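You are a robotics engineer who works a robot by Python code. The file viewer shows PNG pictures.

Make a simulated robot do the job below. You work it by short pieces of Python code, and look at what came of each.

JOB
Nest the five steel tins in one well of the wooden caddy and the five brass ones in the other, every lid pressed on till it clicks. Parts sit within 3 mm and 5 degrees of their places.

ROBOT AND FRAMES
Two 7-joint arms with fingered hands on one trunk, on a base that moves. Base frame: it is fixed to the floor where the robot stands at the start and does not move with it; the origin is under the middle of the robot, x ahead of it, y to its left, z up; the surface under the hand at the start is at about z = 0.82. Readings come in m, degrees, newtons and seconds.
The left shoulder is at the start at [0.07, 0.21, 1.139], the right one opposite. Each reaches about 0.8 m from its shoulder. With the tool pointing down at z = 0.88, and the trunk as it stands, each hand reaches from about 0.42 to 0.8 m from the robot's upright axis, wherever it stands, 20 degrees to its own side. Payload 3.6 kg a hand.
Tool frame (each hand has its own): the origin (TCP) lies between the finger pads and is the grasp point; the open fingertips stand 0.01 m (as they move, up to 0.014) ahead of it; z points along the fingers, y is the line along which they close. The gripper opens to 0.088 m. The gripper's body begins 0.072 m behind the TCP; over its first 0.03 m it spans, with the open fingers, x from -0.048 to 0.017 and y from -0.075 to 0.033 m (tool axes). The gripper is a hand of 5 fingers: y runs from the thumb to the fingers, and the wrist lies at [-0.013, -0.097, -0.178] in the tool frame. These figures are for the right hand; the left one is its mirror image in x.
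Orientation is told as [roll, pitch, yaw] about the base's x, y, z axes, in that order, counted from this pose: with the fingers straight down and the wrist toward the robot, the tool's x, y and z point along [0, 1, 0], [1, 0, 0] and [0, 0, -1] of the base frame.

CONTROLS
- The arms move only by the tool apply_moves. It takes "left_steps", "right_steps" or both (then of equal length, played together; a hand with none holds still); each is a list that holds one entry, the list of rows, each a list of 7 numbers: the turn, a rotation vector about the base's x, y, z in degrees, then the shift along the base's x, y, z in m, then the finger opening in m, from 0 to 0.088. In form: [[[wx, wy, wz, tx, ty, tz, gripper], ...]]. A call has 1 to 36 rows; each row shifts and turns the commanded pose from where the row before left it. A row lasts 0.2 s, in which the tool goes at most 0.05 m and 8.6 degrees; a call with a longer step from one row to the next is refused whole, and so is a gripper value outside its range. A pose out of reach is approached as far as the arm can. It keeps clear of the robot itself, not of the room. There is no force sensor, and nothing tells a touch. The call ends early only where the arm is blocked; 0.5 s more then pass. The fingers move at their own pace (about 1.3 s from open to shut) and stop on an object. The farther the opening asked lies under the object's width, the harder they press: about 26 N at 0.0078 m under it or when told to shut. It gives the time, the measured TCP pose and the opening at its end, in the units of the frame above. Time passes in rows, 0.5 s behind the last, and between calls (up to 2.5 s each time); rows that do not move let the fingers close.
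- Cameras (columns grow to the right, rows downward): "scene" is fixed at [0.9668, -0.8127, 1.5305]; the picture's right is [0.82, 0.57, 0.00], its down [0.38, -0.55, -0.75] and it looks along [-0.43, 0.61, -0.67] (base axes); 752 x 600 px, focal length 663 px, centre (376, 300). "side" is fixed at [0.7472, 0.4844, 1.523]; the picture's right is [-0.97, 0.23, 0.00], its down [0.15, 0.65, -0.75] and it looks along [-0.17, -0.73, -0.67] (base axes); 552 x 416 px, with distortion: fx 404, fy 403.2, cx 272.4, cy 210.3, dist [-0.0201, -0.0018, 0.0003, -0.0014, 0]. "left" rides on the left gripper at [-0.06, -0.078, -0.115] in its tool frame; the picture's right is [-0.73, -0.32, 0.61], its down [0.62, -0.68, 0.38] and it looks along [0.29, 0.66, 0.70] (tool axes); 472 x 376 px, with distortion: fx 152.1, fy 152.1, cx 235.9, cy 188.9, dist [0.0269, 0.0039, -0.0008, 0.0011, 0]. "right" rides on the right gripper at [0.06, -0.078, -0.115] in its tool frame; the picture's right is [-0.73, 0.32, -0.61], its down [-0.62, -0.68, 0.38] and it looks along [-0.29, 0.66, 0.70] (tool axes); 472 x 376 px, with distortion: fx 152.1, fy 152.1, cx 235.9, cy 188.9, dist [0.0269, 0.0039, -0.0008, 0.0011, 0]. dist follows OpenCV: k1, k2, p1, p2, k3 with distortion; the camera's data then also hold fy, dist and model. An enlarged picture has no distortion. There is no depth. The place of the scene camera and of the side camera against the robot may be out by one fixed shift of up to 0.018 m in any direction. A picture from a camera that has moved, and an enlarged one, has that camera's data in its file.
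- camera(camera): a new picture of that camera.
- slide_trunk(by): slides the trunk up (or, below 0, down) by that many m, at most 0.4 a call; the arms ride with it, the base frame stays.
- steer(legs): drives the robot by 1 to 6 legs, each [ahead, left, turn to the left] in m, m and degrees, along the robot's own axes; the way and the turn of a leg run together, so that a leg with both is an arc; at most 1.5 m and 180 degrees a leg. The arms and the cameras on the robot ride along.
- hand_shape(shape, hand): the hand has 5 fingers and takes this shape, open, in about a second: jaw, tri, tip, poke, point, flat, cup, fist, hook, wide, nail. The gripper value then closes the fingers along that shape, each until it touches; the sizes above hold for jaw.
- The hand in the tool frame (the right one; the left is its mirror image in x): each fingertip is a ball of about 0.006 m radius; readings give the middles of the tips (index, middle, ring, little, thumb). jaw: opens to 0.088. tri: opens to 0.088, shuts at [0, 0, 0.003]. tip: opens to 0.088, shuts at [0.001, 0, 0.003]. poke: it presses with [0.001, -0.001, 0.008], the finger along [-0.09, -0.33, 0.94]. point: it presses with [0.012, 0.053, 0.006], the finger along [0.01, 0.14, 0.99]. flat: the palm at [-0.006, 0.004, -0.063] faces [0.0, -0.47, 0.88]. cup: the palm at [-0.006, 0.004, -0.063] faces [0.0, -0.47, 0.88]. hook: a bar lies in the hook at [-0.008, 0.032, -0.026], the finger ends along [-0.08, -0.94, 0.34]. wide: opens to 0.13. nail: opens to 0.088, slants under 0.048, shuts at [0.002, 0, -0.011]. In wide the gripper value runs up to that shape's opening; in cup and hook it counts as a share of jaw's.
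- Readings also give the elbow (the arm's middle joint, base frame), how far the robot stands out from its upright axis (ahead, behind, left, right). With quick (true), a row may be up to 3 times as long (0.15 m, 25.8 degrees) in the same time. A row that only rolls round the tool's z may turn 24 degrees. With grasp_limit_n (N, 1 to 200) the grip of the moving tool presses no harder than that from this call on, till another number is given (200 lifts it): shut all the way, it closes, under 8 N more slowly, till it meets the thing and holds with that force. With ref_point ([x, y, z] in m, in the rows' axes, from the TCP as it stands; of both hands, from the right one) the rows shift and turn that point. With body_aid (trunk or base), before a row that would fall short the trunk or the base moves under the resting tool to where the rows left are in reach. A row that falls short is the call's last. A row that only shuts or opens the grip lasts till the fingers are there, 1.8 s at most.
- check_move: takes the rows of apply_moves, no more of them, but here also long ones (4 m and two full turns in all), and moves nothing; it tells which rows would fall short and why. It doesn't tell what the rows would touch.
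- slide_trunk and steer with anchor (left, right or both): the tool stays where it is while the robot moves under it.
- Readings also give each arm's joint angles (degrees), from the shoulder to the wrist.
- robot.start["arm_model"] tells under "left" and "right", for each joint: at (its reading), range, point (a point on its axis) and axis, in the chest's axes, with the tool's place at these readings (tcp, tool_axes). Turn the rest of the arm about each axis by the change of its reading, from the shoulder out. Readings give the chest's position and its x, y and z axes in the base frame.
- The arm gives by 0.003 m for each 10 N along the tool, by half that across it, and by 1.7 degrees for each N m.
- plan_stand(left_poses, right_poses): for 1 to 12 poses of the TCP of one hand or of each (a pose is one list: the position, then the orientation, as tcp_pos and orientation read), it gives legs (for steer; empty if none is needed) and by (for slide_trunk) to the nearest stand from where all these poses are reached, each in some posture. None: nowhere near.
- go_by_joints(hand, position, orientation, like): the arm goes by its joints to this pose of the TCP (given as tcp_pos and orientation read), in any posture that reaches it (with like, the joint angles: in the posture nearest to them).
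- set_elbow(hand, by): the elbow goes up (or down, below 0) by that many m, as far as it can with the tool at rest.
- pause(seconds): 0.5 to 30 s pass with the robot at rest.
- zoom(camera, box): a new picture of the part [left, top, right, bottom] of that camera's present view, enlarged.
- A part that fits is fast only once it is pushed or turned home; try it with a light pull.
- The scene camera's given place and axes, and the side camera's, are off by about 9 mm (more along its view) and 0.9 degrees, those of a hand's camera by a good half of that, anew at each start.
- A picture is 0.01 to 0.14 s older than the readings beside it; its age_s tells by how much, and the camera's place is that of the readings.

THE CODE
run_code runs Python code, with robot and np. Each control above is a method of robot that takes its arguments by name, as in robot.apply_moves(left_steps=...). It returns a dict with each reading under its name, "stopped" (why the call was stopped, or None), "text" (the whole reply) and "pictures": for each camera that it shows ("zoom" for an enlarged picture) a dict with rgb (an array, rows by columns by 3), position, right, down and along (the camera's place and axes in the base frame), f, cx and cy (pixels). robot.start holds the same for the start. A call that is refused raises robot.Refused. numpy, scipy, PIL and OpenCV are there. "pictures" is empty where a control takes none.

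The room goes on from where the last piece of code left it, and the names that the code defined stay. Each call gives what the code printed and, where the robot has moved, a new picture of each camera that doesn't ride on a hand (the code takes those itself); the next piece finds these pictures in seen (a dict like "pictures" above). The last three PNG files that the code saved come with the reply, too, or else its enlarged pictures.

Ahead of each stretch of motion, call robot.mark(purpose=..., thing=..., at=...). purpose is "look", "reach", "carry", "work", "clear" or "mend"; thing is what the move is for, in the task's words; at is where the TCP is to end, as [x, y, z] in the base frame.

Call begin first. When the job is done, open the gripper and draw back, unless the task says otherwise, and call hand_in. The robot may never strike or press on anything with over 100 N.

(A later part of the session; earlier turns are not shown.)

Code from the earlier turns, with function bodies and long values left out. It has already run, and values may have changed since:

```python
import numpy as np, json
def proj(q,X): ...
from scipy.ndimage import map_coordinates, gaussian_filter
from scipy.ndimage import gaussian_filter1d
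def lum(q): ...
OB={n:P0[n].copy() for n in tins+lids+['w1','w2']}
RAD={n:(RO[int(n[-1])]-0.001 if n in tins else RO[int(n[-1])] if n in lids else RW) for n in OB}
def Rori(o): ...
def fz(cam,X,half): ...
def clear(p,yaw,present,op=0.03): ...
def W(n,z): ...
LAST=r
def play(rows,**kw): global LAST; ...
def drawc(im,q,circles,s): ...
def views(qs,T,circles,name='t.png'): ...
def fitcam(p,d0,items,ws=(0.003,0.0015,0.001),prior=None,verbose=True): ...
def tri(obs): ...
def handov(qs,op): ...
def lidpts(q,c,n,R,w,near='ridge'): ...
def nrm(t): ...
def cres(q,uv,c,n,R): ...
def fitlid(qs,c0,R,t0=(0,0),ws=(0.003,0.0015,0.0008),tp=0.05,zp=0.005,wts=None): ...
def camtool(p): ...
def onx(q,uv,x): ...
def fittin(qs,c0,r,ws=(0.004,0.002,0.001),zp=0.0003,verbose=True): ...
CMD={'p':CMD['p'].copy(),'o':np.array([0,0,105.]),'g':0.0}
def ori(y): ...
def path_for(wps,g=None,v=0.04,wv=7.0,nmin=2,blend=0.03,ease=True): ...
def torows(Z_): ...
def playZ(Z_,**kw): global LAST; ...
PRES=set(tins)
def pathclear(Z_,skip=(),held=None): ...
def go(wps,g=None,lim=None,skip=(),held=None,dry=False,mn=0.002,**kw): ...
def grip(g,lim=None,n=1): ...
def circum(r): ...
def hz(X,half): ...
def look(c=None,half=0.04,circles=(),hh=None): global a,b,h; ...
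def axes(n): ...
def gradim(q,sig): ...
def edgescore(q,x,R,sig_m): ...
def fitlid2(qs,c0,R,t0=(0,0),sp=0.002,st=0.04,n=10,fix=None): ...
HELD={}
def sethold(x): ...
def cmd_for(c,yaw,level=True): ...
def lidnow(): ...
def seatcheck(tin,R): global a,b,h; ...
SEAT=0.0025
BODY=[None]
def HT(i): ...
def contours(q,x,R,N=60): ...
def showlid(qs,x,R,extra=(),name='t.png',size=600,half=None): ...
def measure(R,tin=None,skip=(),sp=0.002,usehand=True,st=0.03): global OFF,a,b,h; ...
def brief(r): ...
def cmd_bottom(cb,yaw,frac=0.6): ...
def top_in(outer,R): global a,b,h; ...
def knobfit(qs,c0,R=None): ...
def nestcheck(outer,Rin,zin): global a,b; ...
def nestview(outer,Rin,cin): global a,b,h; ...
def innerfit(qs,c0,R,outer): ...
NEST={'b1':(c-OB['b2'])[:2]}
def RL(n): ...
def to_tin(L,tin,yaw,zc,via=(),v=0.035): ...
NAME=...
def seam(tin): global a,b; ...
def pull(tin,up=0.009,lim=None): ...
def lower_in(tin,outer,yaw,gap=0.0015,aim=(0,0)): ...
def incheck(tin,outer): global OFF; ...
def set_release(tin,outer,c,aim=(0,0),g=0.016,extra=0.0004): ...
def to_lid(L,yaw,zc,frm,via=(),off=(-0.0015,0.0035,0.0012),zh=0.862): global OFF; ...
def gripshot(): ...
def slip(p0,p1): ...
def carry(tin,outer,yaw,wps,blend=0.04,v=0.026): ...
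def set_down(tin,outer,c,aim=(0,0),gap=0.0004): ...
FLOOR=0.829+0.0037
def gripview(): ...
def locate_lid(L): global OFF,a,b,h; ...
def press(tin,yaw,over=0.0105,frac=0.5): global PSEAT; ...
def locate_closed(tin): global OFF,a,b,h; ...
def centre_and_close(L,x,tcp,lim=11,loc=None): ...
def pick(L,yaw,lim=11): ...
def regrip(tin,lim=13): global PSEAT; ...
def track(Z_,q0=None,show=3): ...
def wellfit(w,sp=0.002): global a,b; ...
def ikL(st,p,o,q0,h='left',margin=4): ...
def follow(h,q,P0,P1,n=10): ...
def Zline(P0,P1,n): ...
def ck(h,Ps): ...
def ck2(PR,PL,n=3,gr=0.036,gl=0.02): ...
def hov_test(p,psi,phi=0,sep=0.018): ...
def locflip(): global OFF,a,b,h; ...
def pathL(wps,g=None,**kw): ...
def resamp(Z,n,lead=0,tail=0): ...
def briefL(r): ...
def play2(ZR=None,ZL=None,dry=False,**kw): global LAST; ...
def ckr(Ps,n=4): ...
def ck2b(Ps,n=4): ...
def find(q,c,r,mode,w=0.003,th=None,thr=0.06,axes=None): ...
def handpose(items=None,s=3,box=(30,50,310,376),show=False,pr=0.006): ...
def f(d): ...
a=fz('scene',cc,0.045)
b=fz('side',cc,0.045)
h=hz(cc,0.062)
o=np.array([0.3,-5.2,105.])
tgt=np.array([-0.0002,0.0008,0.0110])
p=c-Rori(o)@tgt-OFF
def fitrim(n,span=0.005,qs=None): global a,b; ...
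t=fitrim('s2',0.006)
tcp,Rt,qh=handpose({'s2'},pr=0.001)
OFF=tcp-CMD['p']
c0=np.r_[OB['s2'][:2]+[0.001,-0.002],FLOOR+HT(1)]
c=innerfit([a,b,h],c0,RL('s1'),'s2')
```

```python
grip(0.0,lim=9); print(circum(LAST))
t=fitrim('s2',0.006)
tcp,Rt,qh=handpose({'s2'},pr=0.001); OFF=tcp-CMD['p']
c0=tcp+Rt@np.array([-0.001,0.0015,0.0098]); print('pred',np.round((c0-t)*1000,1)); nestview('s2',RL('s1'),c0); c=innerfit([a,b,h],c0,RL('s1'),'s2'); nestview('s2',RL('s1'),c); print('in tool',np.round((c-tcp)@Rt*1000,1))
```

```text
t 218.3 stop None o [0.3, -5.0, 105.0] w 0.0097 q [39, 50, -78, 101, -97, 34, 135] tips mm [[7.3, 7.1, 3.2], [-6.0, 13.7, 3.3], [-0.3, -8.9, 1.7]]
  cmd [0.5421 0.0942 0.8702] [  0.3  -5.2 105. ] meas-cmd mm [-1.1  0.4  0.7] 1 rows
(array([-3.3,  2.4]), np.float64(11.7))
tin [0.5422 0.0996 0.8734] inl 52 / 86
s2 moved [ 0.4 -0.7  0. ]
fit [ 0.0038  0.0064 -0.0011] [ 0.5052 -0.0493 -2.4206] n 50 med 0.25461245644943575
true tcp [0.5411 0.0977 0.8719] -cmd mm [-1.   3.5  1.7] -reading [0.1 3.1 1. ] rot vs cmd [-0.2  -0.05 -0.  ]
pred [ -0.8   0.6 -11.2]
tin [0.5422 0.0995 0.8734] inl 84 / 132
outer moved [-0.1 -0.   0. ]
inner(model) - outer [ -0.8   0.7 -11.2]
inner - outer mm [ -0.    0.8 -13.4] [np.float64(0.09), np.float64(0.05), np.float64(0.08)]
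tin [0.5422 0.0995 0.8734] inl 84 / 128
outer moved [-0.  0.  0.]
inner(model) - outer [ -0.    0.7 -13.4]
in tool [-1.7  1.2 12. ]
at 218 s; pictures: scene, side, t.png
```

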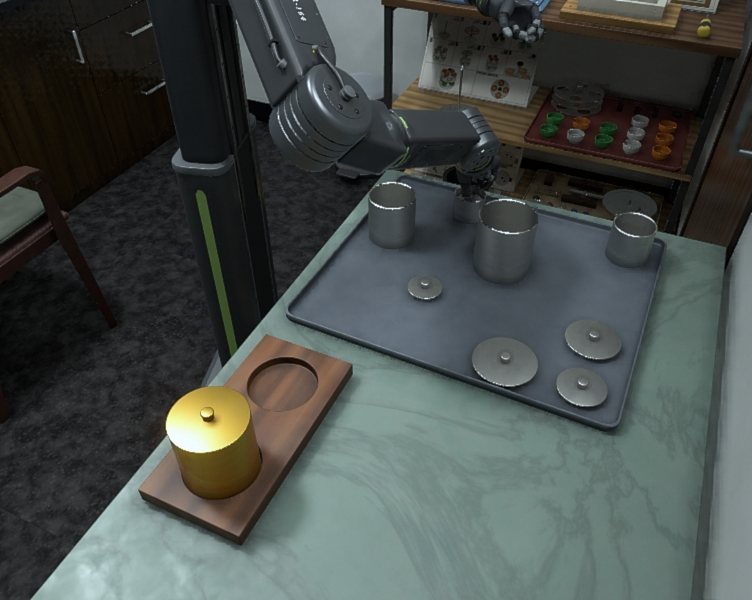

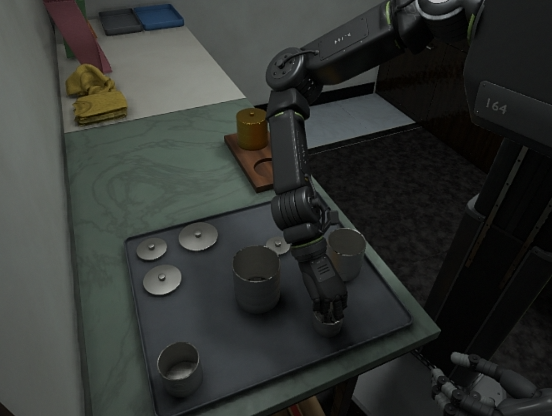

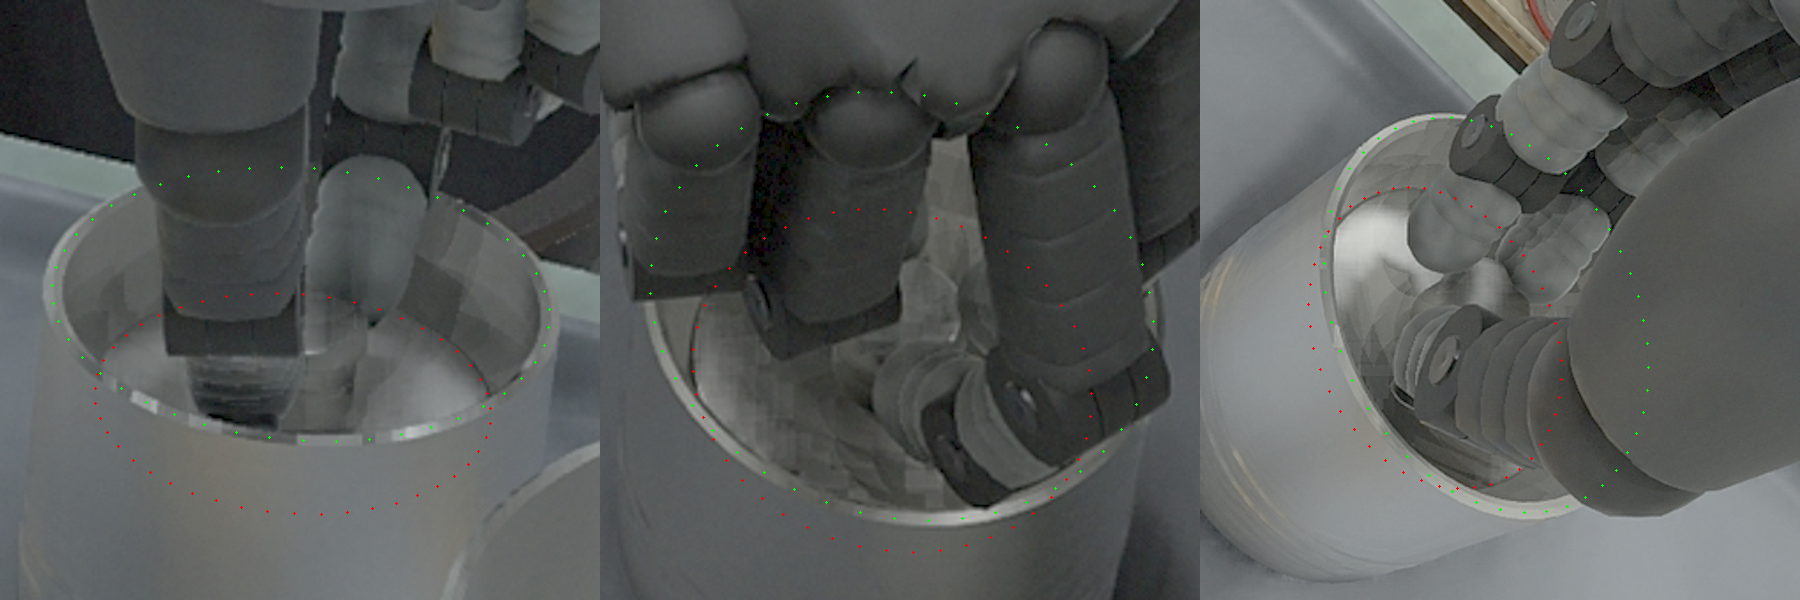

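```python
playZ(path_for([(CMD['p']+[0,0,0.0024],CMD['o'])],v=0.002)); print(circum(LAST))
t=fitrim('s2',0.003)
tcp,Rt,qh=handpose({'s2'},pr=0.001); OFF=tcp-CMD['p']
c0=tcp+Rt@np.array([-0.0018,0.0012,0.0112]); print('pred',np.round((c0-t)*1000,1)); nestview('s2',RL('s1'),c0); c=innerfit([a,b,h],c0,RL('s1'),'s2'); nestview('s2',RL('s1'),c); print('in tool',np.round((c-tcp)@Rt*1000,1))
```

```text
t 219.5 stop None o [0.3, -5.0, 105.0] w 0.0082 q [39, 51, -78, 102, -98, 34, 135] tips mm [[7.3, 7.1, 3.2], [-6.0, 13.7, 3.3], [0.6, -8.0, 3.0]]
  cmd [0.5421 0.0942 0.8726] [  0.3  -5.2 105. ] meas-cmd mm [-2.5 -0.2  1.4] 3 rows
(array([-3.2,  2.7]), np.float64(11.4))
tin [0.5422 0.0995 0.8734] inl 60 / 84
s2 moved [-0. -0.  0.]
fit [0.0028 0.0029 0.0014] [-1.456  -0.1525 -0.3629] n 51 med 0.29190440934604434
true tcp [0.54   0.0968 0.8737] -cmd mm [-2.   2.6  1.1] -reading [ 0.4  2.8 -0.3] rot vs cmd [-0.2  -0.05  0.  ]
pred [ -1.   -0.2 -10.8]
tin [0.5422 0.0995 0.8734] inl 102 / 133
outer moved [ 0. -0.  0.]
inner(model) - outer [ -1.   -0.1 -10.8]
inner - outer mm [ -1.2  -0.2 -11.9] [np.float64(0.12), np.float64(0.12), np.float64(0.1)]
tin [0.5422 0.0995 0.8734] inl 104 / 132
outer moved [-0.  0.  0.]
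inner(model) - outer [ -1.1  -0.2 -11.9]
in tool [-1.7  1.1 12.3]
at 220 s; pictures: scene, side, t.png
```

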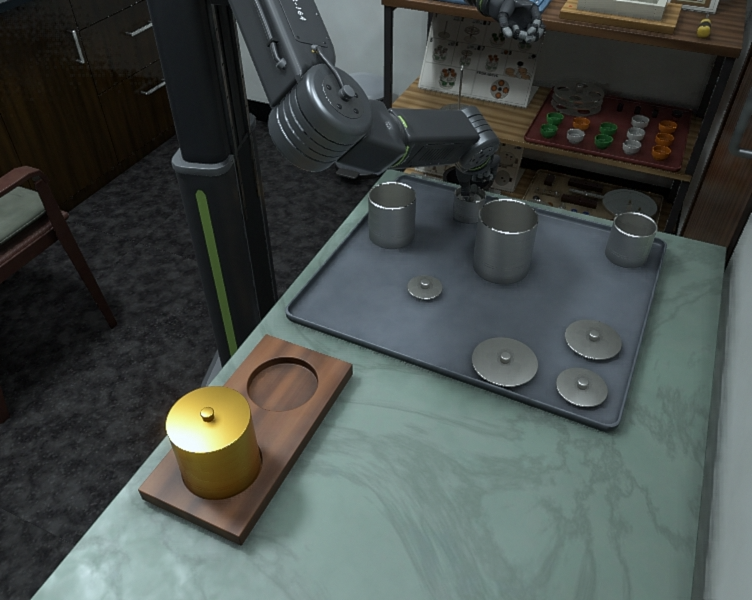

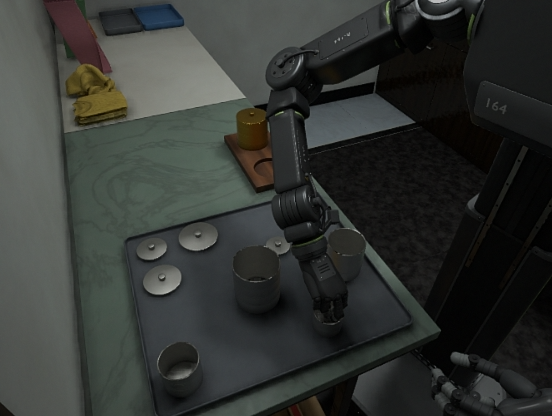

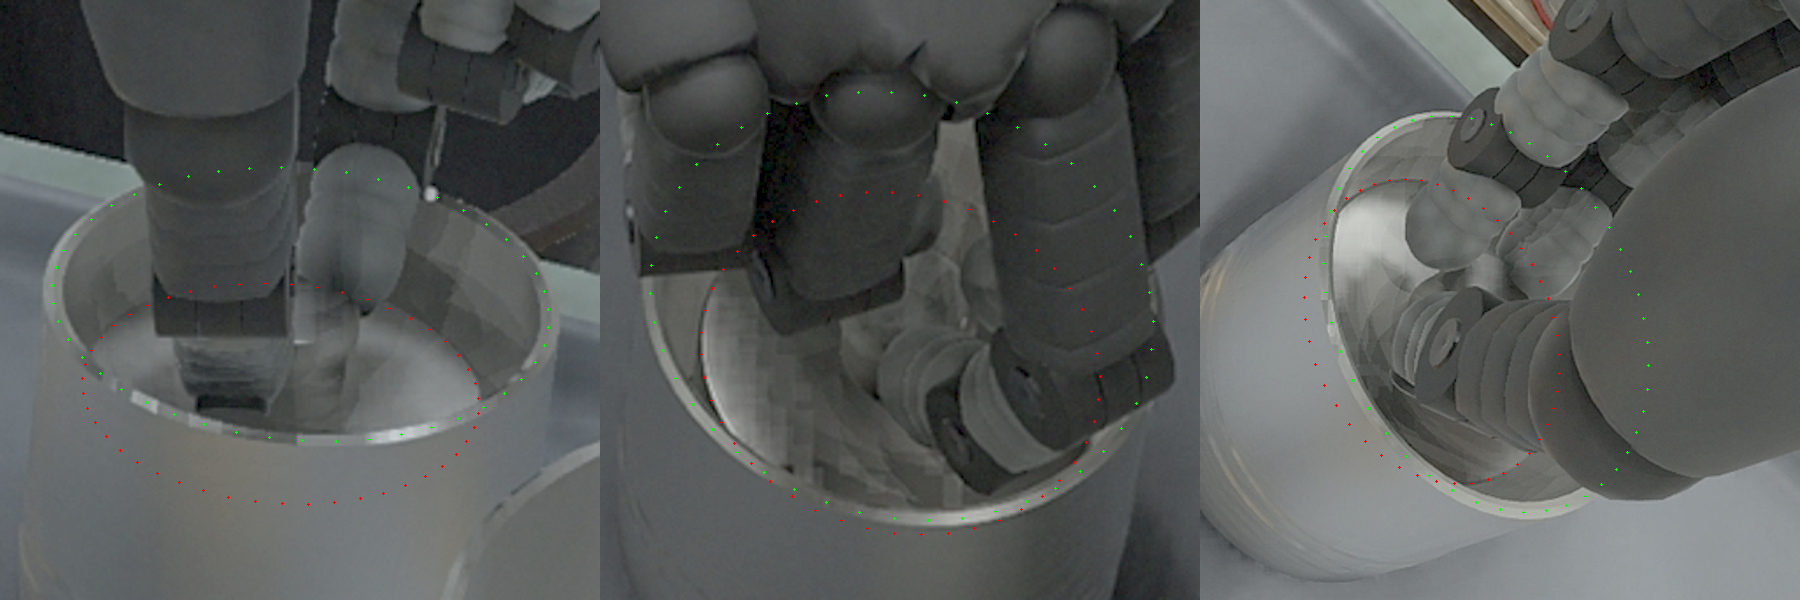

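```python
Z_=path_for([(CMD['p']+[0.0008,0.0002,0],CMD['o'])],v=0.002); Zr=np.array([Z_[-1]]*2); Zr[1,6]=0.013
playZ(np.vstack([Z_,Zr]))
t=fitrim('s2',0.004)
tcp,Rt,qh=handpose({'s2'},pr=0.001); OFF=tcp-CMD['p']
c0=np.r_[t[:2],FLOOR+HT(1)]; nestview('s2',RL('s1'),c0); c=innerfit([a,b,h],c0,RL('s1'),'s2'); nestview('s2',RL('s1'),c); print('in tool',np.round((c-tcp)@Rt*1000,1))
```

```text
t 221.4 stop None o [0.3, -5.0, 105.0] w 0.0137 q [39, 51, -78, 102, -98, 34, 135] tips mm [[7.3, 12.2, 2.8], [-7.6, 13.0, 3.5], [-0.2, -12.0, 2.7]]
  cmd [0.5429 0.0944 0.8726] [  0.3  -5.2 105. ] meas-cmd mm [-1.6  0.2  1. ] 4 rows
tin [0.5422 0.0995 0.8734] inl 53 / 82
s2 moved [-0.  0.  0.]
fit [0.003  0.0027 0.0012] [ 0.5617 -0.3556 -0.0233] n 47 med 0.2604927174787505
true tcp [0.5409 0.0974 0.8742] -cmd mm [-2.   3.   1.6] -reading [-0.4  2.8  0.6] rot vs cmd [-0.2  -0.05  0.  ]
tin [0.5422 0.0994 0.8734] inl 88 / 132
outer moved [ 0.  -0.1  0. ]
inner(model) - outer [ -0.    0.1 -12.3]
inner - outer mm [  1.4   0.1 -14.6] [np.float64(0.08), np.float64(0.04), np.float64(0.11)]
tin [0.5422 0.0994 0.8734] inl 86 / 127
outer moved [-0. -0.  0.]
inner(model) - outer [  1.4   0.1 -14.6]
in tool [-3.2  0.  15.4]
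at 221 s; pictures: scene, side, t.png
```

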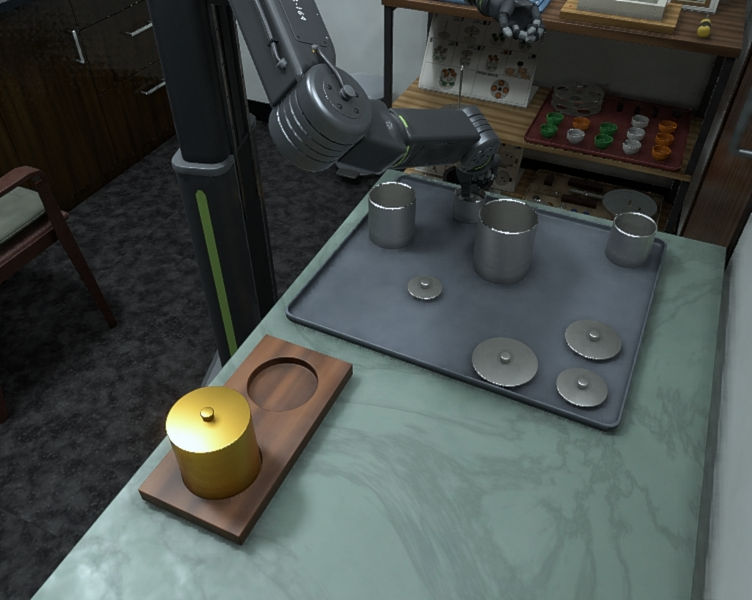

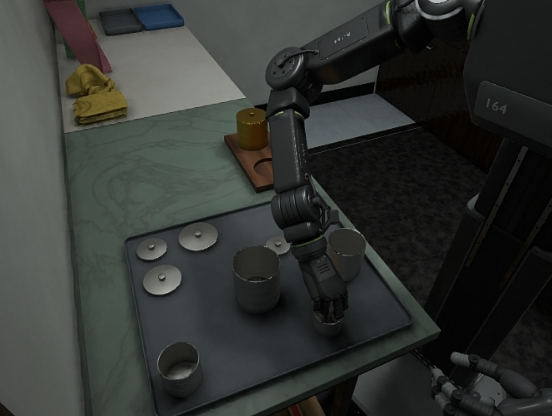

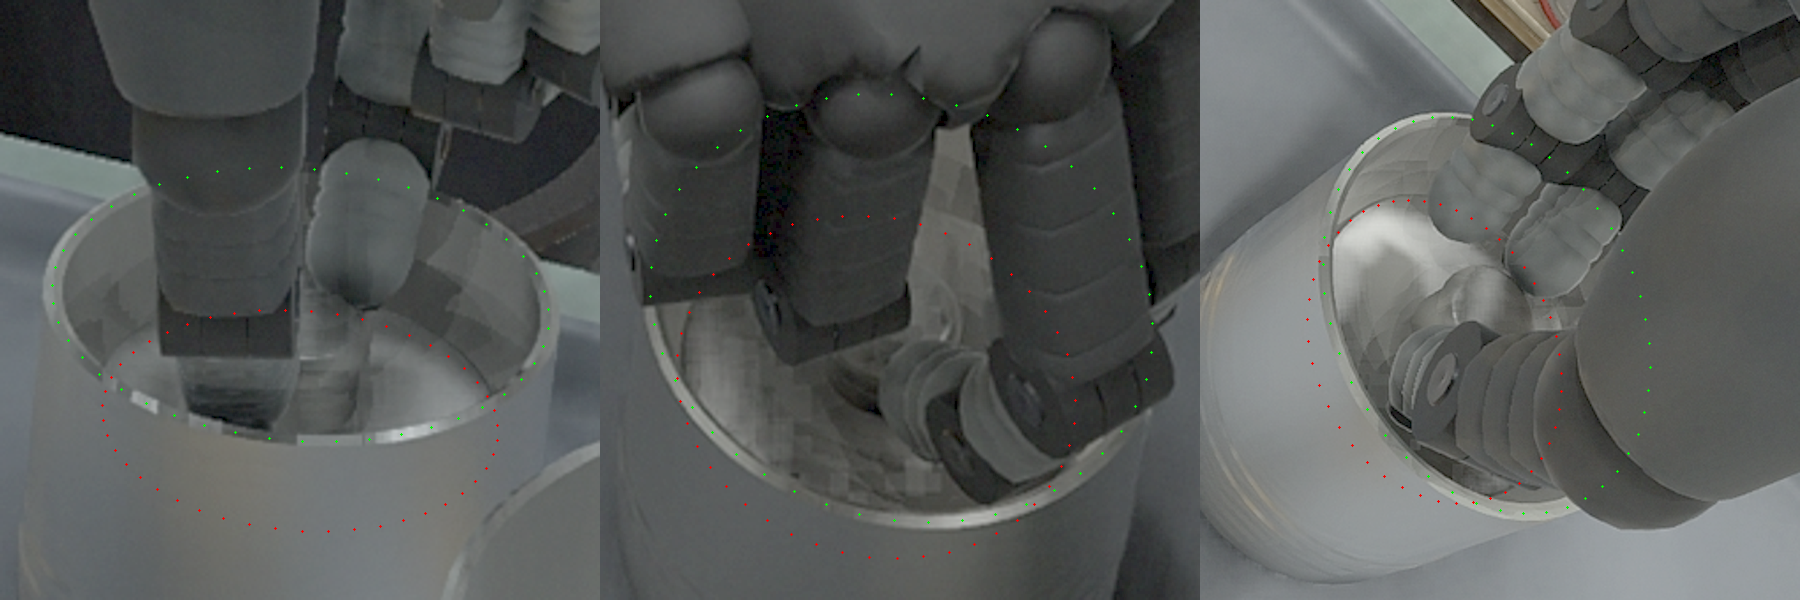

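```python
print([(y,round(clear(W('sL2',0.8454),y,PRES,0.022)[0]*1000)) for y in range(0,130,10)])
P0=np.r_[CMD['p'],CMD['o']]
for y1 in (50,70,85,100):
    Ps=[P0,P0+[0,0,0.08,0,0,0],np.r_[W('sL2',0.955),ori(y1)],np.r_[W('sL2',0.844),ori(y1)],np.r_[W('sL2',0.955),ori(y1)],np.r_[W('s2',0.955),ori(100)],np.r_[W('s2',0.875),ori(100)],np.r_[W('s2',0.98),ori(100)],np.r_[W('s3',0.96),ori(40)],np.r_[W('s3',0.885),ori(40)]]
    print(y1,ckr(Ps,3)[:300])
```

```text
[(0, 40), (10, 41), (20, 44), (30, 51), (40, 50), (50, 45), (60, 43), (70, 42), (80, 43), (90, 46), (100, 47), (110, 44), (120, 42)]
50 every row is in reach
70 every row is in reach
85 every row is in reach
100 every row is in reach
at 221 s; pictures: scene, side
```

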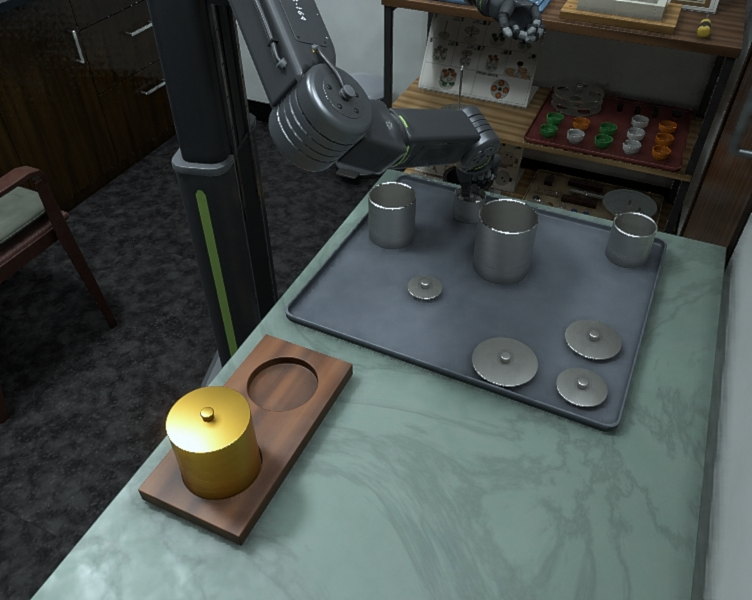

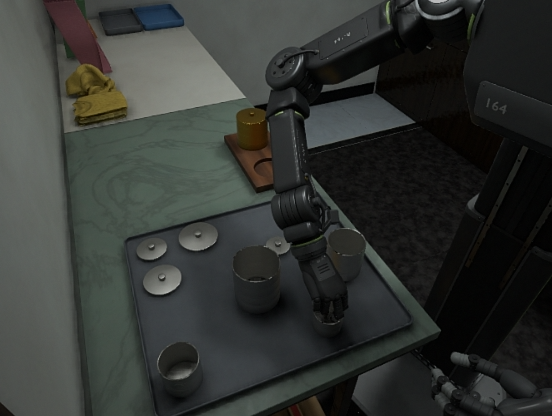

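```python
handpose.__defaults__=(None,3,(55,60,300,376),False,0.0025)
to_lid('sL2',100,0.95,'s2',off=(-0.002,0.003,0.0012))
c=nestcheck('s2',RL('s1'),FLOOR+HT(1))
```

```text
clear (np.float64(0.0405), 's5', array([ 0.5686, -0.0381,  0.95  ])) 
t 224.3 stop None o [0.0, -3.4, 100.0] w 0.0252 q [25, 76, -72, 95, -53, 34, 84] tips mm [[7.2, 18.0, 2.8], [-6.2, 17.8, 2.5], [-0.4, -19.3, 1.7]]
  cmd [ 0.5852 -0.1235  0.8607] [  0.   -3.4 100. ] meas-cmd mm [0.2 1.  0.9] 11 rows
fit [ 0.0616 -0.0128 -0.1612] [ 1.9822  0.6297 -0.2849] n 188 med 0.4791824821445513
true tcp [ 0.585  -0.1203  0.863 ] -cmd mm [-0.2  3.2  2.3] -reading [-0.4  2.2  1.4] rot vs cmd [-0.01  0.09 -0.15]
tin [0.5421 0.0995 0.8734] inl 95 / 135
outer moved [-0.1  0.1  0. ]
inner - outer mm [  0.9  -0.6 -12.2] z 0.8612253002091228 score 3.68
at 224 s; pictures: scene, side, t.png
```

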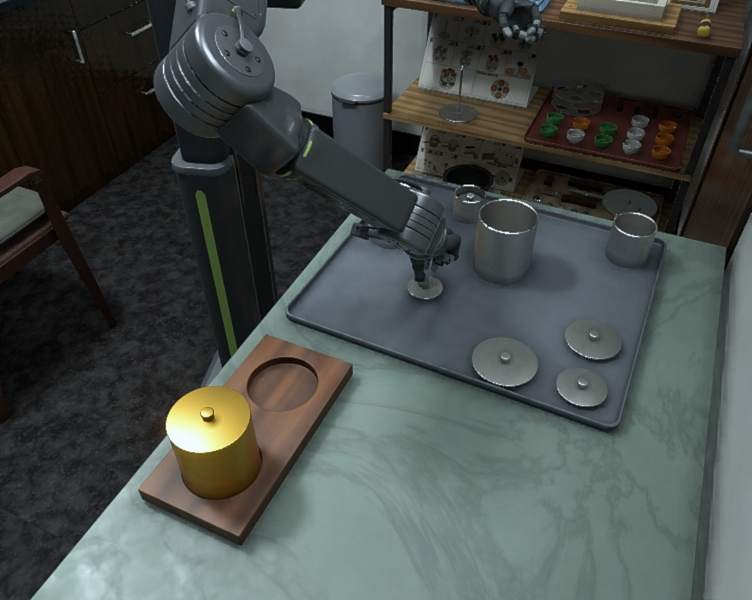

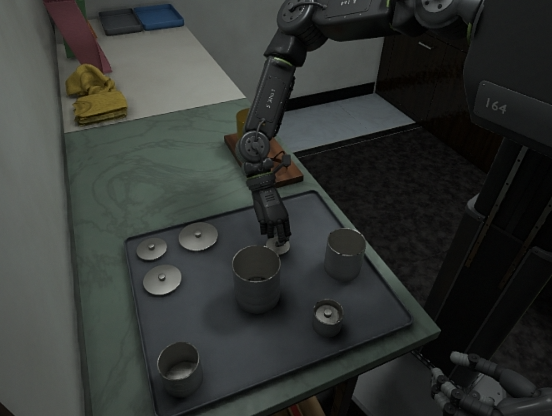

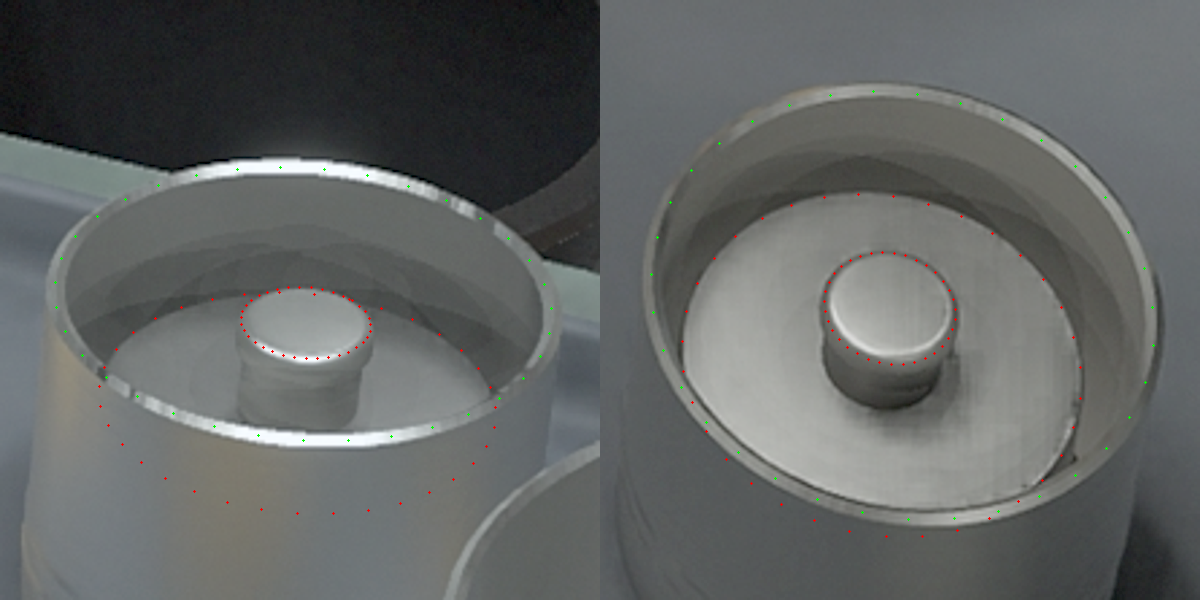

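```python
print(NEST); 
try: NEST['s1']=np.round((c-OB['s2'])*1000,1)
except Exception as e: print(e)
pick('sL2',100,lim=11)
```

```text
{'b1': array([-0.    , -0.0004]), 'b2': array([ 0.0004, -0.0006]), 'b3': array([-0.0007,  0.0007]), 'b4': array([-0.0004,  0.0004])}
clear (np.float64(0.0503), 's5', array([ 0.5852, -0.1235,  0.8607])) 
t 225.7 stop None o [0.0, -3.4, 100.0] w 0.0175 q [27, 74, -76, 92, -50, 33, 80] tips mm [[6.7, 15.1, 3.1], [-6.5, 13.2, 3.3], [-0.2, -14.0, 2.1]]
  cmd [ 0.5835 -0.1242  0.843 ] [  0.   -3.4 100. ] meas-cmd mm [-0.5 -0.2  0.8] 4 rows
fit [ 0.0031  0.0745 -0.0555] [ 0.0768  0.4865 -1.4892] n 122 med 0.3847477292054148
true tcp [ 0.5833 -0.1225  0.846 ] -cmd mm [-0.2  1.7  3. ] -reading [0.3 1.9 2.2] rot vs cmd [-0.05  0.08 -0.01]
lid [ 0.5835 -0.1193  0.8352] tilt deg [0.2 0. ] scores [np.float64(0.68), np.float64(0.36), np.float64(0.41)] runner-up d mm [np.float64(0.0), np.float64(1.5), np.float64(2.5)]
lid moved [ 0.3 -0.  -0.3] in tool [-0.7  2.5 11. ]
err tool mm [-0.5  1.3  0.7]
t 226.4 stop None o [-0.1, -3.3, 100.0] w 0.0173 q [27, 74, -76, 93, -50, 33, 80] tips mm [[7.0, 13.5, 3.0], [-6.4, 15.2, 2.6], [-0.6, -15.2, 2.8]]
  cmd [ 0.5838 -0.1229  0.8424] [  0.   -3.4 100. ] meas-cmd mm [-1.5 -0.1  1.2] 2 rows
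fit [-0.0366  0.0809 -0.0446] [-0.0674 -0.594  -1.2249] n 122 med 0.40313771692225703
true tcp [ 0.5827 -0.1218  0.8463] -cmd mm [-1.1  1.1  3.9] -reading [0.4 1.2 2.7] rot vs cmd [-0.11 -0.02  0.02]
lid [ 0.5834 -0.1194  0.8353] tilt deg [0.2 0. ] scores [np.float64(0.69), np.float64(0.36), np.float64(0.38)] runner-up d mm [np.float64(0.0), np.float64(0.1), np.float64(0.1)]
lid moved [-0.1 -0.1 -0.2] in tool [-1.1  1.6 11.1]
err tool mm [-0.9  0.3  0.8]
t 227.1 stop None o [0.0, -3.2, 100.0] w 0.0174 q [27, 74, -76, 93, -50, 33, 81] tips mm [[7.0, 13.5, 3.0], [-6.4, 15.2, 2.6], [0.4, -16.5, 4.0]]
  cmd [ 0.5846 -0.1223  0.8417] [  0.   -3.4 100. ] meas-cmd mm [-1.6  0.9  3. ] 2 rows
fit [-0.0329  0.0009 -0.0157] [ 0.4056 -0.9102 -0.2804] n 122 med 0.3668853298687531
true tcp [ 0.583  -0.1207  0.8464] -cmd mm [-1.6  1.6  4.7] -reading [-0.   0.7  1.7] rot vs cmd [-0.17 -0.01  0.01]
lid [ 0.5839 -0.1202  0.8361] tilt deg [-0.2  0.2] scores [np.float64(0.69), np.float64(0.19), np.float64(0.48)] runner-up d mm [np.float64(0.1), np.float64(2.1), np.float64(4.6)]
lid moved [ 0.5 -0.8  0.6] in tool [-1.  -0.2 10.3]
err tool mm [-0.8 -1.5 -0. ]
t 228.3 stop None o [0.0, -3.2, 100.0] w 0.0032 q [28, 73, -76, 93, -50, 33, 81] tips mm [[8.5, 6.0, 2.4], [-8.2, 10.4, 4.1], [-0.3, -9.8, 2.9]]
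  cmd [ 0.5846 -0.1223  0.8417] [  0.   -3.4 100. ] meas-cmd mm [-1.6  1.4  2.9] 1 rows
circum (array([-1.7,  1.3]), np.float64(11.2))
at 228 s; pictures: scene, side, t2.png
```

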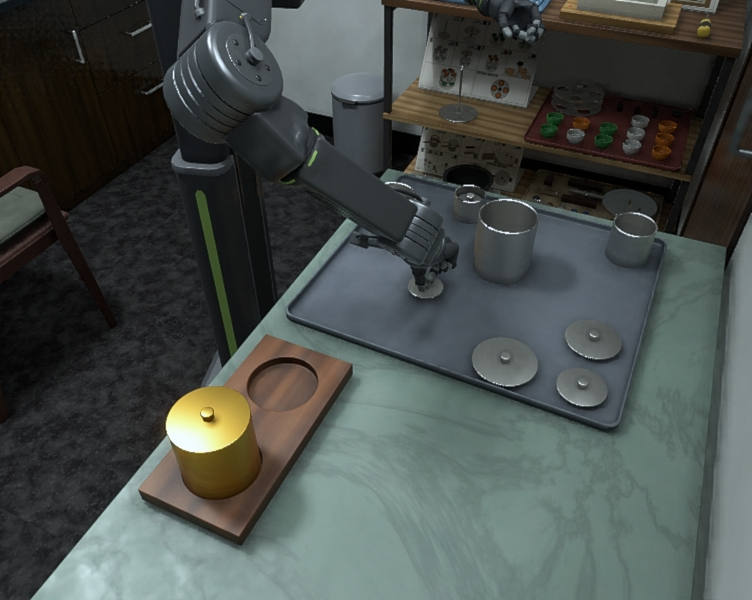

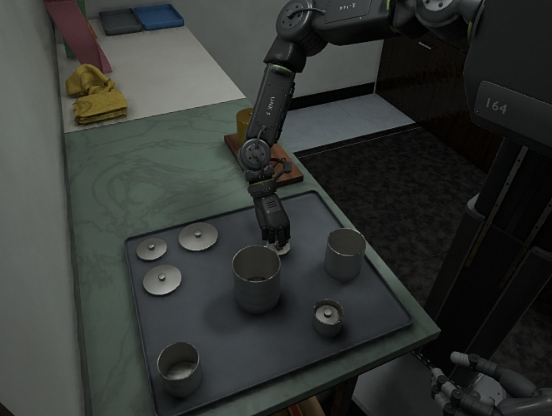

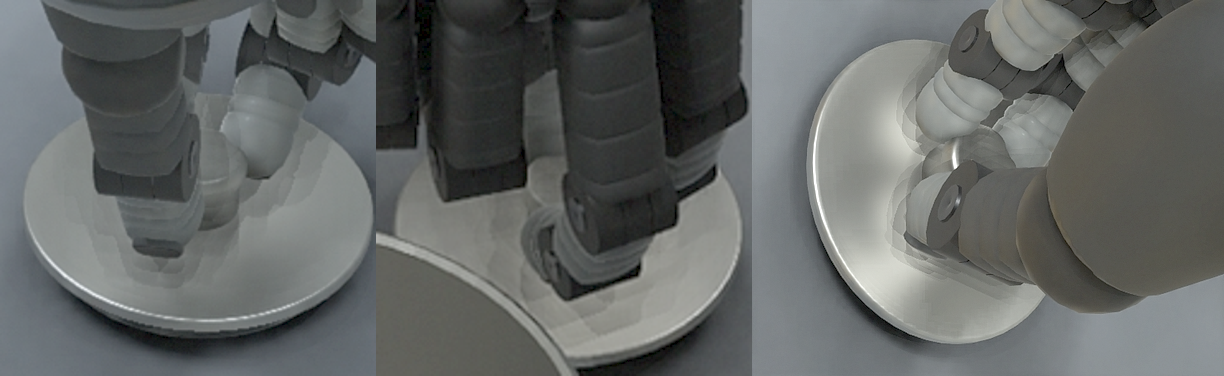

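```python
NEST['s1']=(c-OB['s2'])[:2]
def measure2(R,tin=None,sp=0.002,st=0.02):
    """fixed cameras only; keeps the in-hand place and updates OFF"""
    global OFF,a,b,h
    x0=lidnow(); H=BODY[0] or 0.008; cc=x0[:3]-[0,0,H/2]
    a=fz('scene',cc,R*1.4+H*0.5); b=fz('side',cc,R*1.4+H*0.5)
    x=fitlid2([a,b],x0[:3],R,t0=x0[3:],sp=sp,st=st,n=8)
    R_=Rori(CMD['o']); HELD['n']=R_.T@nrm(x[3:]); OFF=x[:3]-R_@HELD['c']-CMD['p']; print('OFF',np.round(OFF*1000,1))
    if tin: print('top - tin mm',np.round((x[:3]-OB[tin])*1000,1),'bottom - tin',np.round((x[:3]-H*nrm(x[3:])-OB[tin])*1000,1))
    h=hz(cc,R*1.2+0.025+H*0.4); showlid([a,b,h],x,R,[(OB[tin],RAD[tin])] if tin else [],half=R*1.15+0.012,size=520)
    return x
OFF=np.array([-0.0015,0.0025,0.0015]); HELD['c']=np.array([-0.0012,0.0012,0.0108])
L,tin,yaw,zc='sL2','s2',102,0.955
p,o=cmd_for(OB[tin]+[0,0,0.014],yaw); y0=CMD['o'].copy()
robot.mark(purpose='carry',thing=NAME[L]+' onto its tin',at=[float(v_) for v_ in p-[0,0,0.0115]])
go([(np.r_[CMD['p'][:2]+[-0.004,0],zc],y0),(np.r_[p[:2],zc],o),(p,o)],blend=0.035,skip=[tin],held=(RL(L),0.019),v=0.032)
print(circum(LAST)); x=measure2(RL(L),tin,st=0.03)
```

```text
clear (np.float64(0.0444), 's5', array([ 0.5649, -0.0322,  0.955 ])) (np.float64(0.025), 's5', array([ 0.5623, -0.0171,  0.955 ]))
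t 231.7 stop None o [-0.1, -3.3, 101.9] w 0.0026 q [40, 53, -78, 108, -107, 36, 148] tips mm [[8.2, 4.7, 3.1], [-8.2, 10.4, 4.1], [-0.3, -9.8, 2.9]]
  cmd [0.5428 0.095  0.8967] [ -0.   -3.4 102. ] meas-cmd mm [-3.5 -0.8  2.3] 14 rows
(array([-2.2,  1.1]), np.float64(11.1))
lid [0.5406 0.0988 0.89  ] tilt deg [1.8 1.5] scores [np.float64(0.74), np.float64(0.44)] runner-up d mm [np.float64(0.1), np.float64(0.2), np.float64(0.2)]
OFF [-3.   1.8  4. ]
top - tin mm [-1.5 -0.7 16.5] bottom - tin [-1.8 -0.9  8.5]
at 232 s; pictures: scene, side, t.png
```

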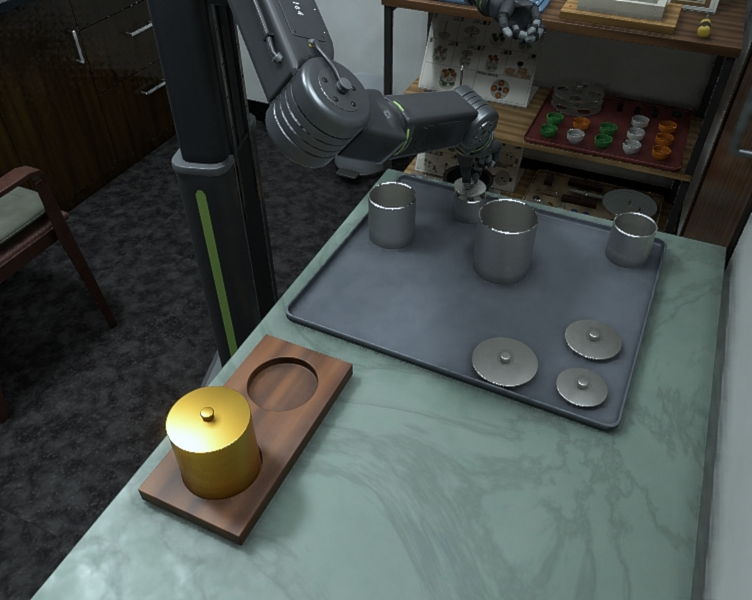

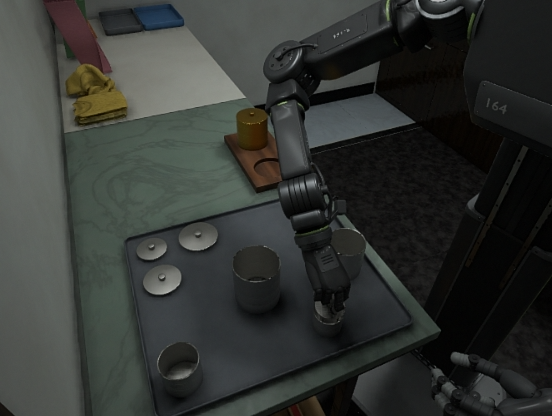

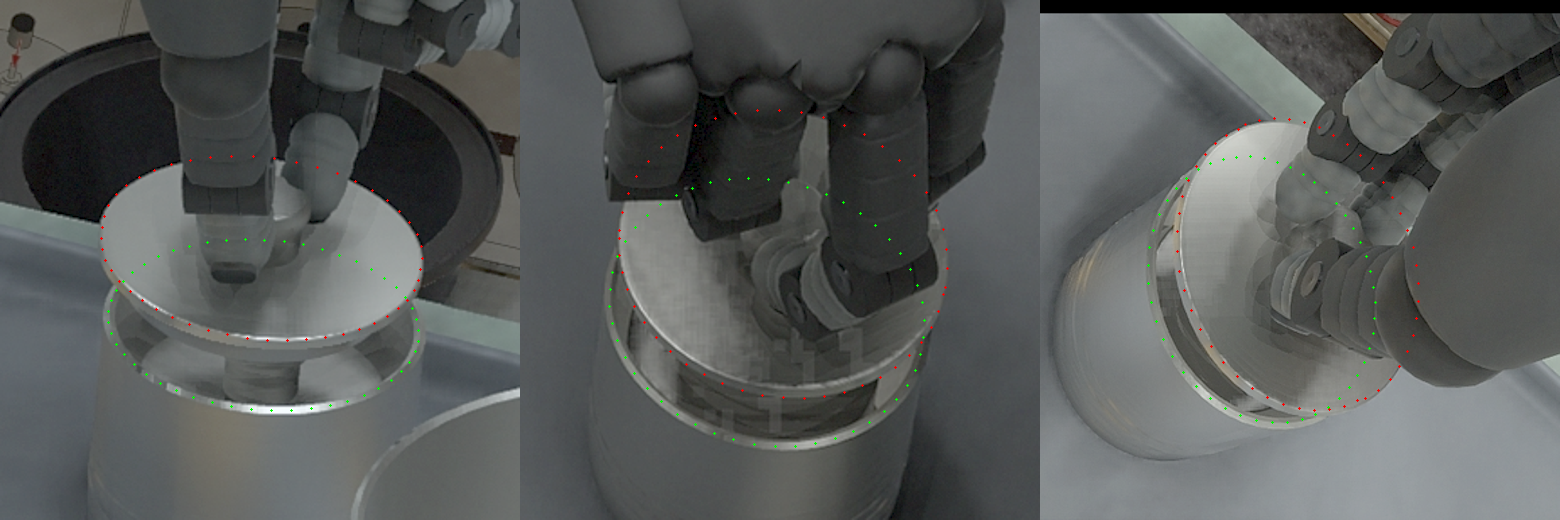

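```python
OFF=np.array([-0.0021,0.0024,0.0032])
press('s2',102,frac=0.6); print(circum(LAST))
```

```text
t 233.8 stop None o [-1.4, -3.9, 101.9] w 0.0042 q [39, 51, -78, 105, -107, 34, 146] tips mm [[8.0, 4.5, 3.2], [-8.3, 11.0, 3.6], [-1.1, -9.2, 2.0]]
  cmd [0.5433 0.0949 0.8721] [ -1.2434  -4.024  102.    ] meas-cmd mm [-2.6 -0.5 11.7] 10 rows
(array([-2.6,  1.7]), np.float64(11.0))
at 234 s; pictures: scene, side, t2.png
```

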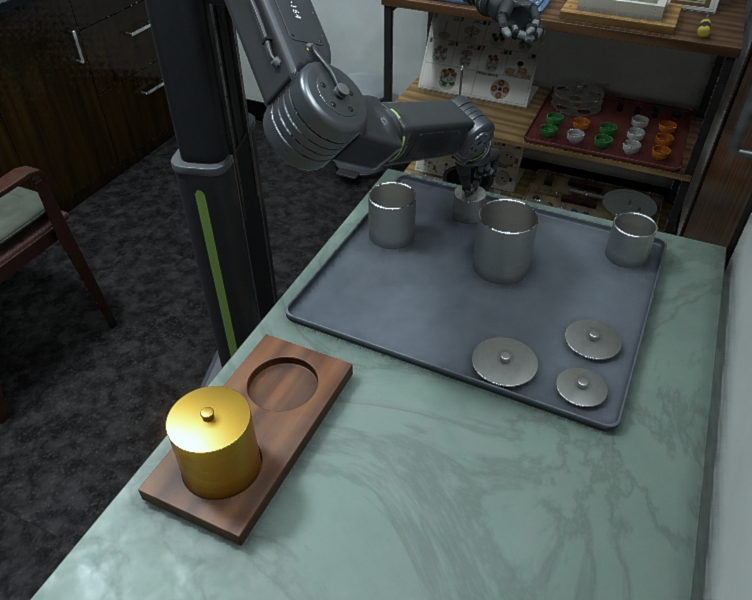

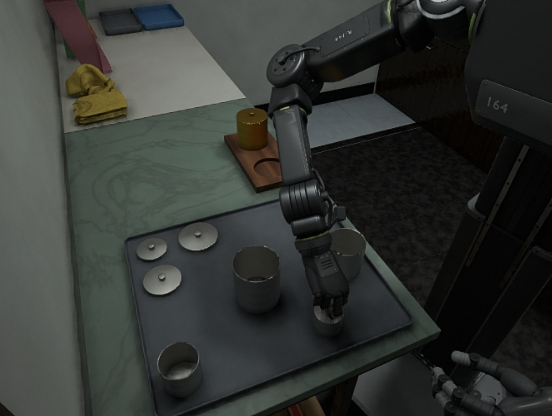

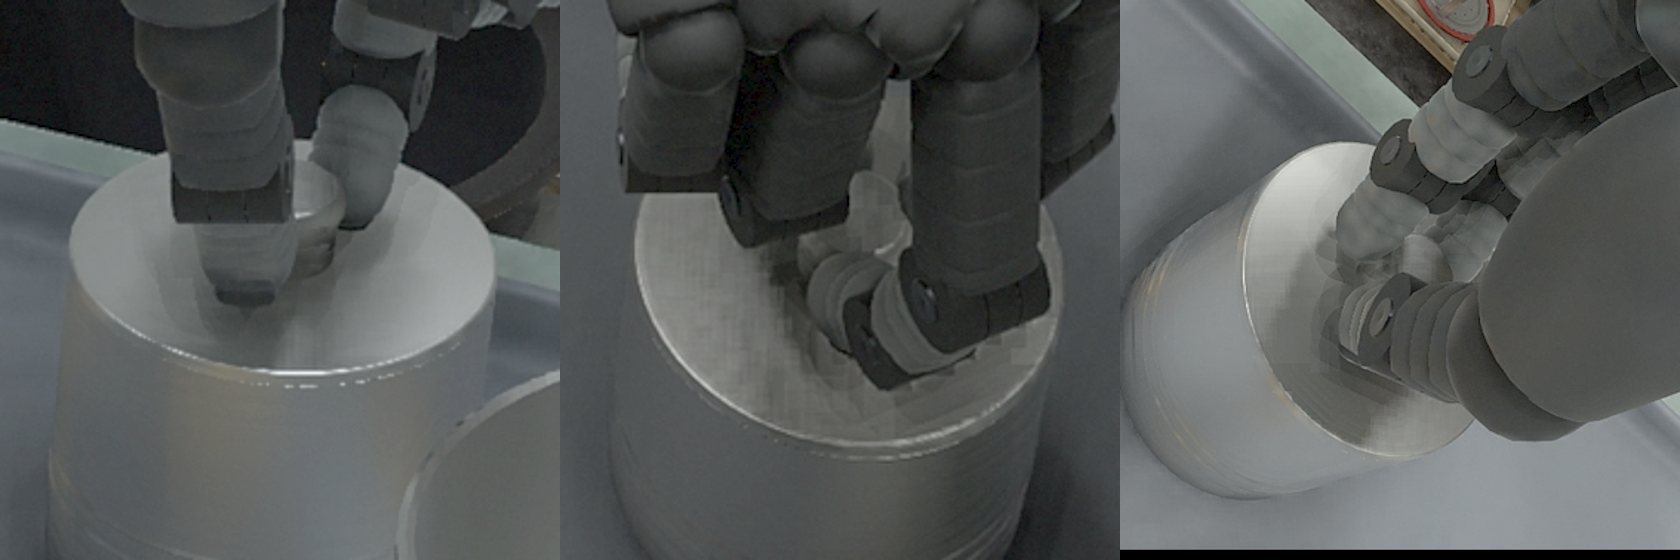

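```python
robot.mark(purpose='work',thing='take the knob of the '+NAME['sL2']+' squarely for the pull',at=[float(v) for v in W('s2',0.886)])
o=np.array([0,-3.2,102.]); z0=np.r_[CMD['p'],CMD['o'],0]
Z_=np.array([z0,z0+[0,0,0.005,0,0,0,0],z0+[0,0,0.0100,0,0,0,0],z0+[0,0,0.0100,0,0,0,0.019],np.r_[0.5443,0.0949,0.8832,(CMD['o']+o)/2,0.019],np.r_[0.5451,0.0948,0.8838,o,0.019]])
playZ(Z_)
def knob_in_tool(tin,z=None):
    """closed tin from the fixed cameras; then the hand camera is posed on that tin alone (orientation from the readings)"""
    global OFF,a,b,h
    i=int(tin[1]); R=RL(tin); BODY[0]=HT(i); c=OB[tin]+[0,0,SEAT]; cc=c-[0,0,HT(i)/2]
    a=fz('scene',cc,R*1.4+HT(i)*0.5); b=fz('side',cc,R*1.4+HT(i)*0.5)
    x=fitlid2([a,b],c,R,sp=0.003,st=0.003,n=5); print('moved',np.round((x[:3]-c)*1000,1)); OB[tin][:2]=x[:2]
    OFF=np.array(LAST['right_tcp_pos'])-CMD['p']+[0.0003,0.003,0.0007]
    h=hz(cc,R*1.2+0.025+HT(i)*0.4); y=fitlid2([h],x[:3],R,sp=0.002,st=0.003,n=8)
    OFF=OFF+x[:3]-y[:3]; h['C']=h['C']+x[:3]-y[:3]; tcp=CMD['p']+OFF
    print('OFF-reading',np.round((tcp-LAST['right_tcp_pos'])*1000,1),'in tool',np.round((x[:3]-tcp)@Rori(CMD['o'])*1000,1))
    showlid([a,b,h],x,R,half=R*1.15+0.008,size=500); return x,tcp
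x,tcp=knob_in_tool('s2'); gripview()
```

```text
t 236.2 stop None o [0.1, -3.4, 101.9] w 0.0187 q [39, 51, -78, 105, -105, 35, 146] tips mm [[7.2, 12.2, 2.4], [-8.2, 10.7, 1.7], [0.5, -10.4, 0.6]]
  cmd [0.5451 0.0948 0.8838] [  0.   -3.2 102. ] meas-cmd mm [-2.2 -0.4  0.9] 5 rows
lid [0.5409 0.0991 0.8762] tilt deg [0.3 0.1] scores [np.float64(0.65), np.float64(0.72)] runner-up d mm [np.float64(0.0), np.float64(0.0), np.float64(0.0)]
moved [-1.2 -0.4  0.3]
lid [0.5419 0.101  0.8737] tilt deg [-0.1  0.2] scores [np.float64(0.83)] runner-up d mm [np.float64(4.3), np.float64(3.4), np.float64(3.5)]
OFF-reading [-0.7  1.1  3.2] in tool [ 0.5  3.2 11.9]
at 236 s; pictures: scene, side, t.png, t2.png
```

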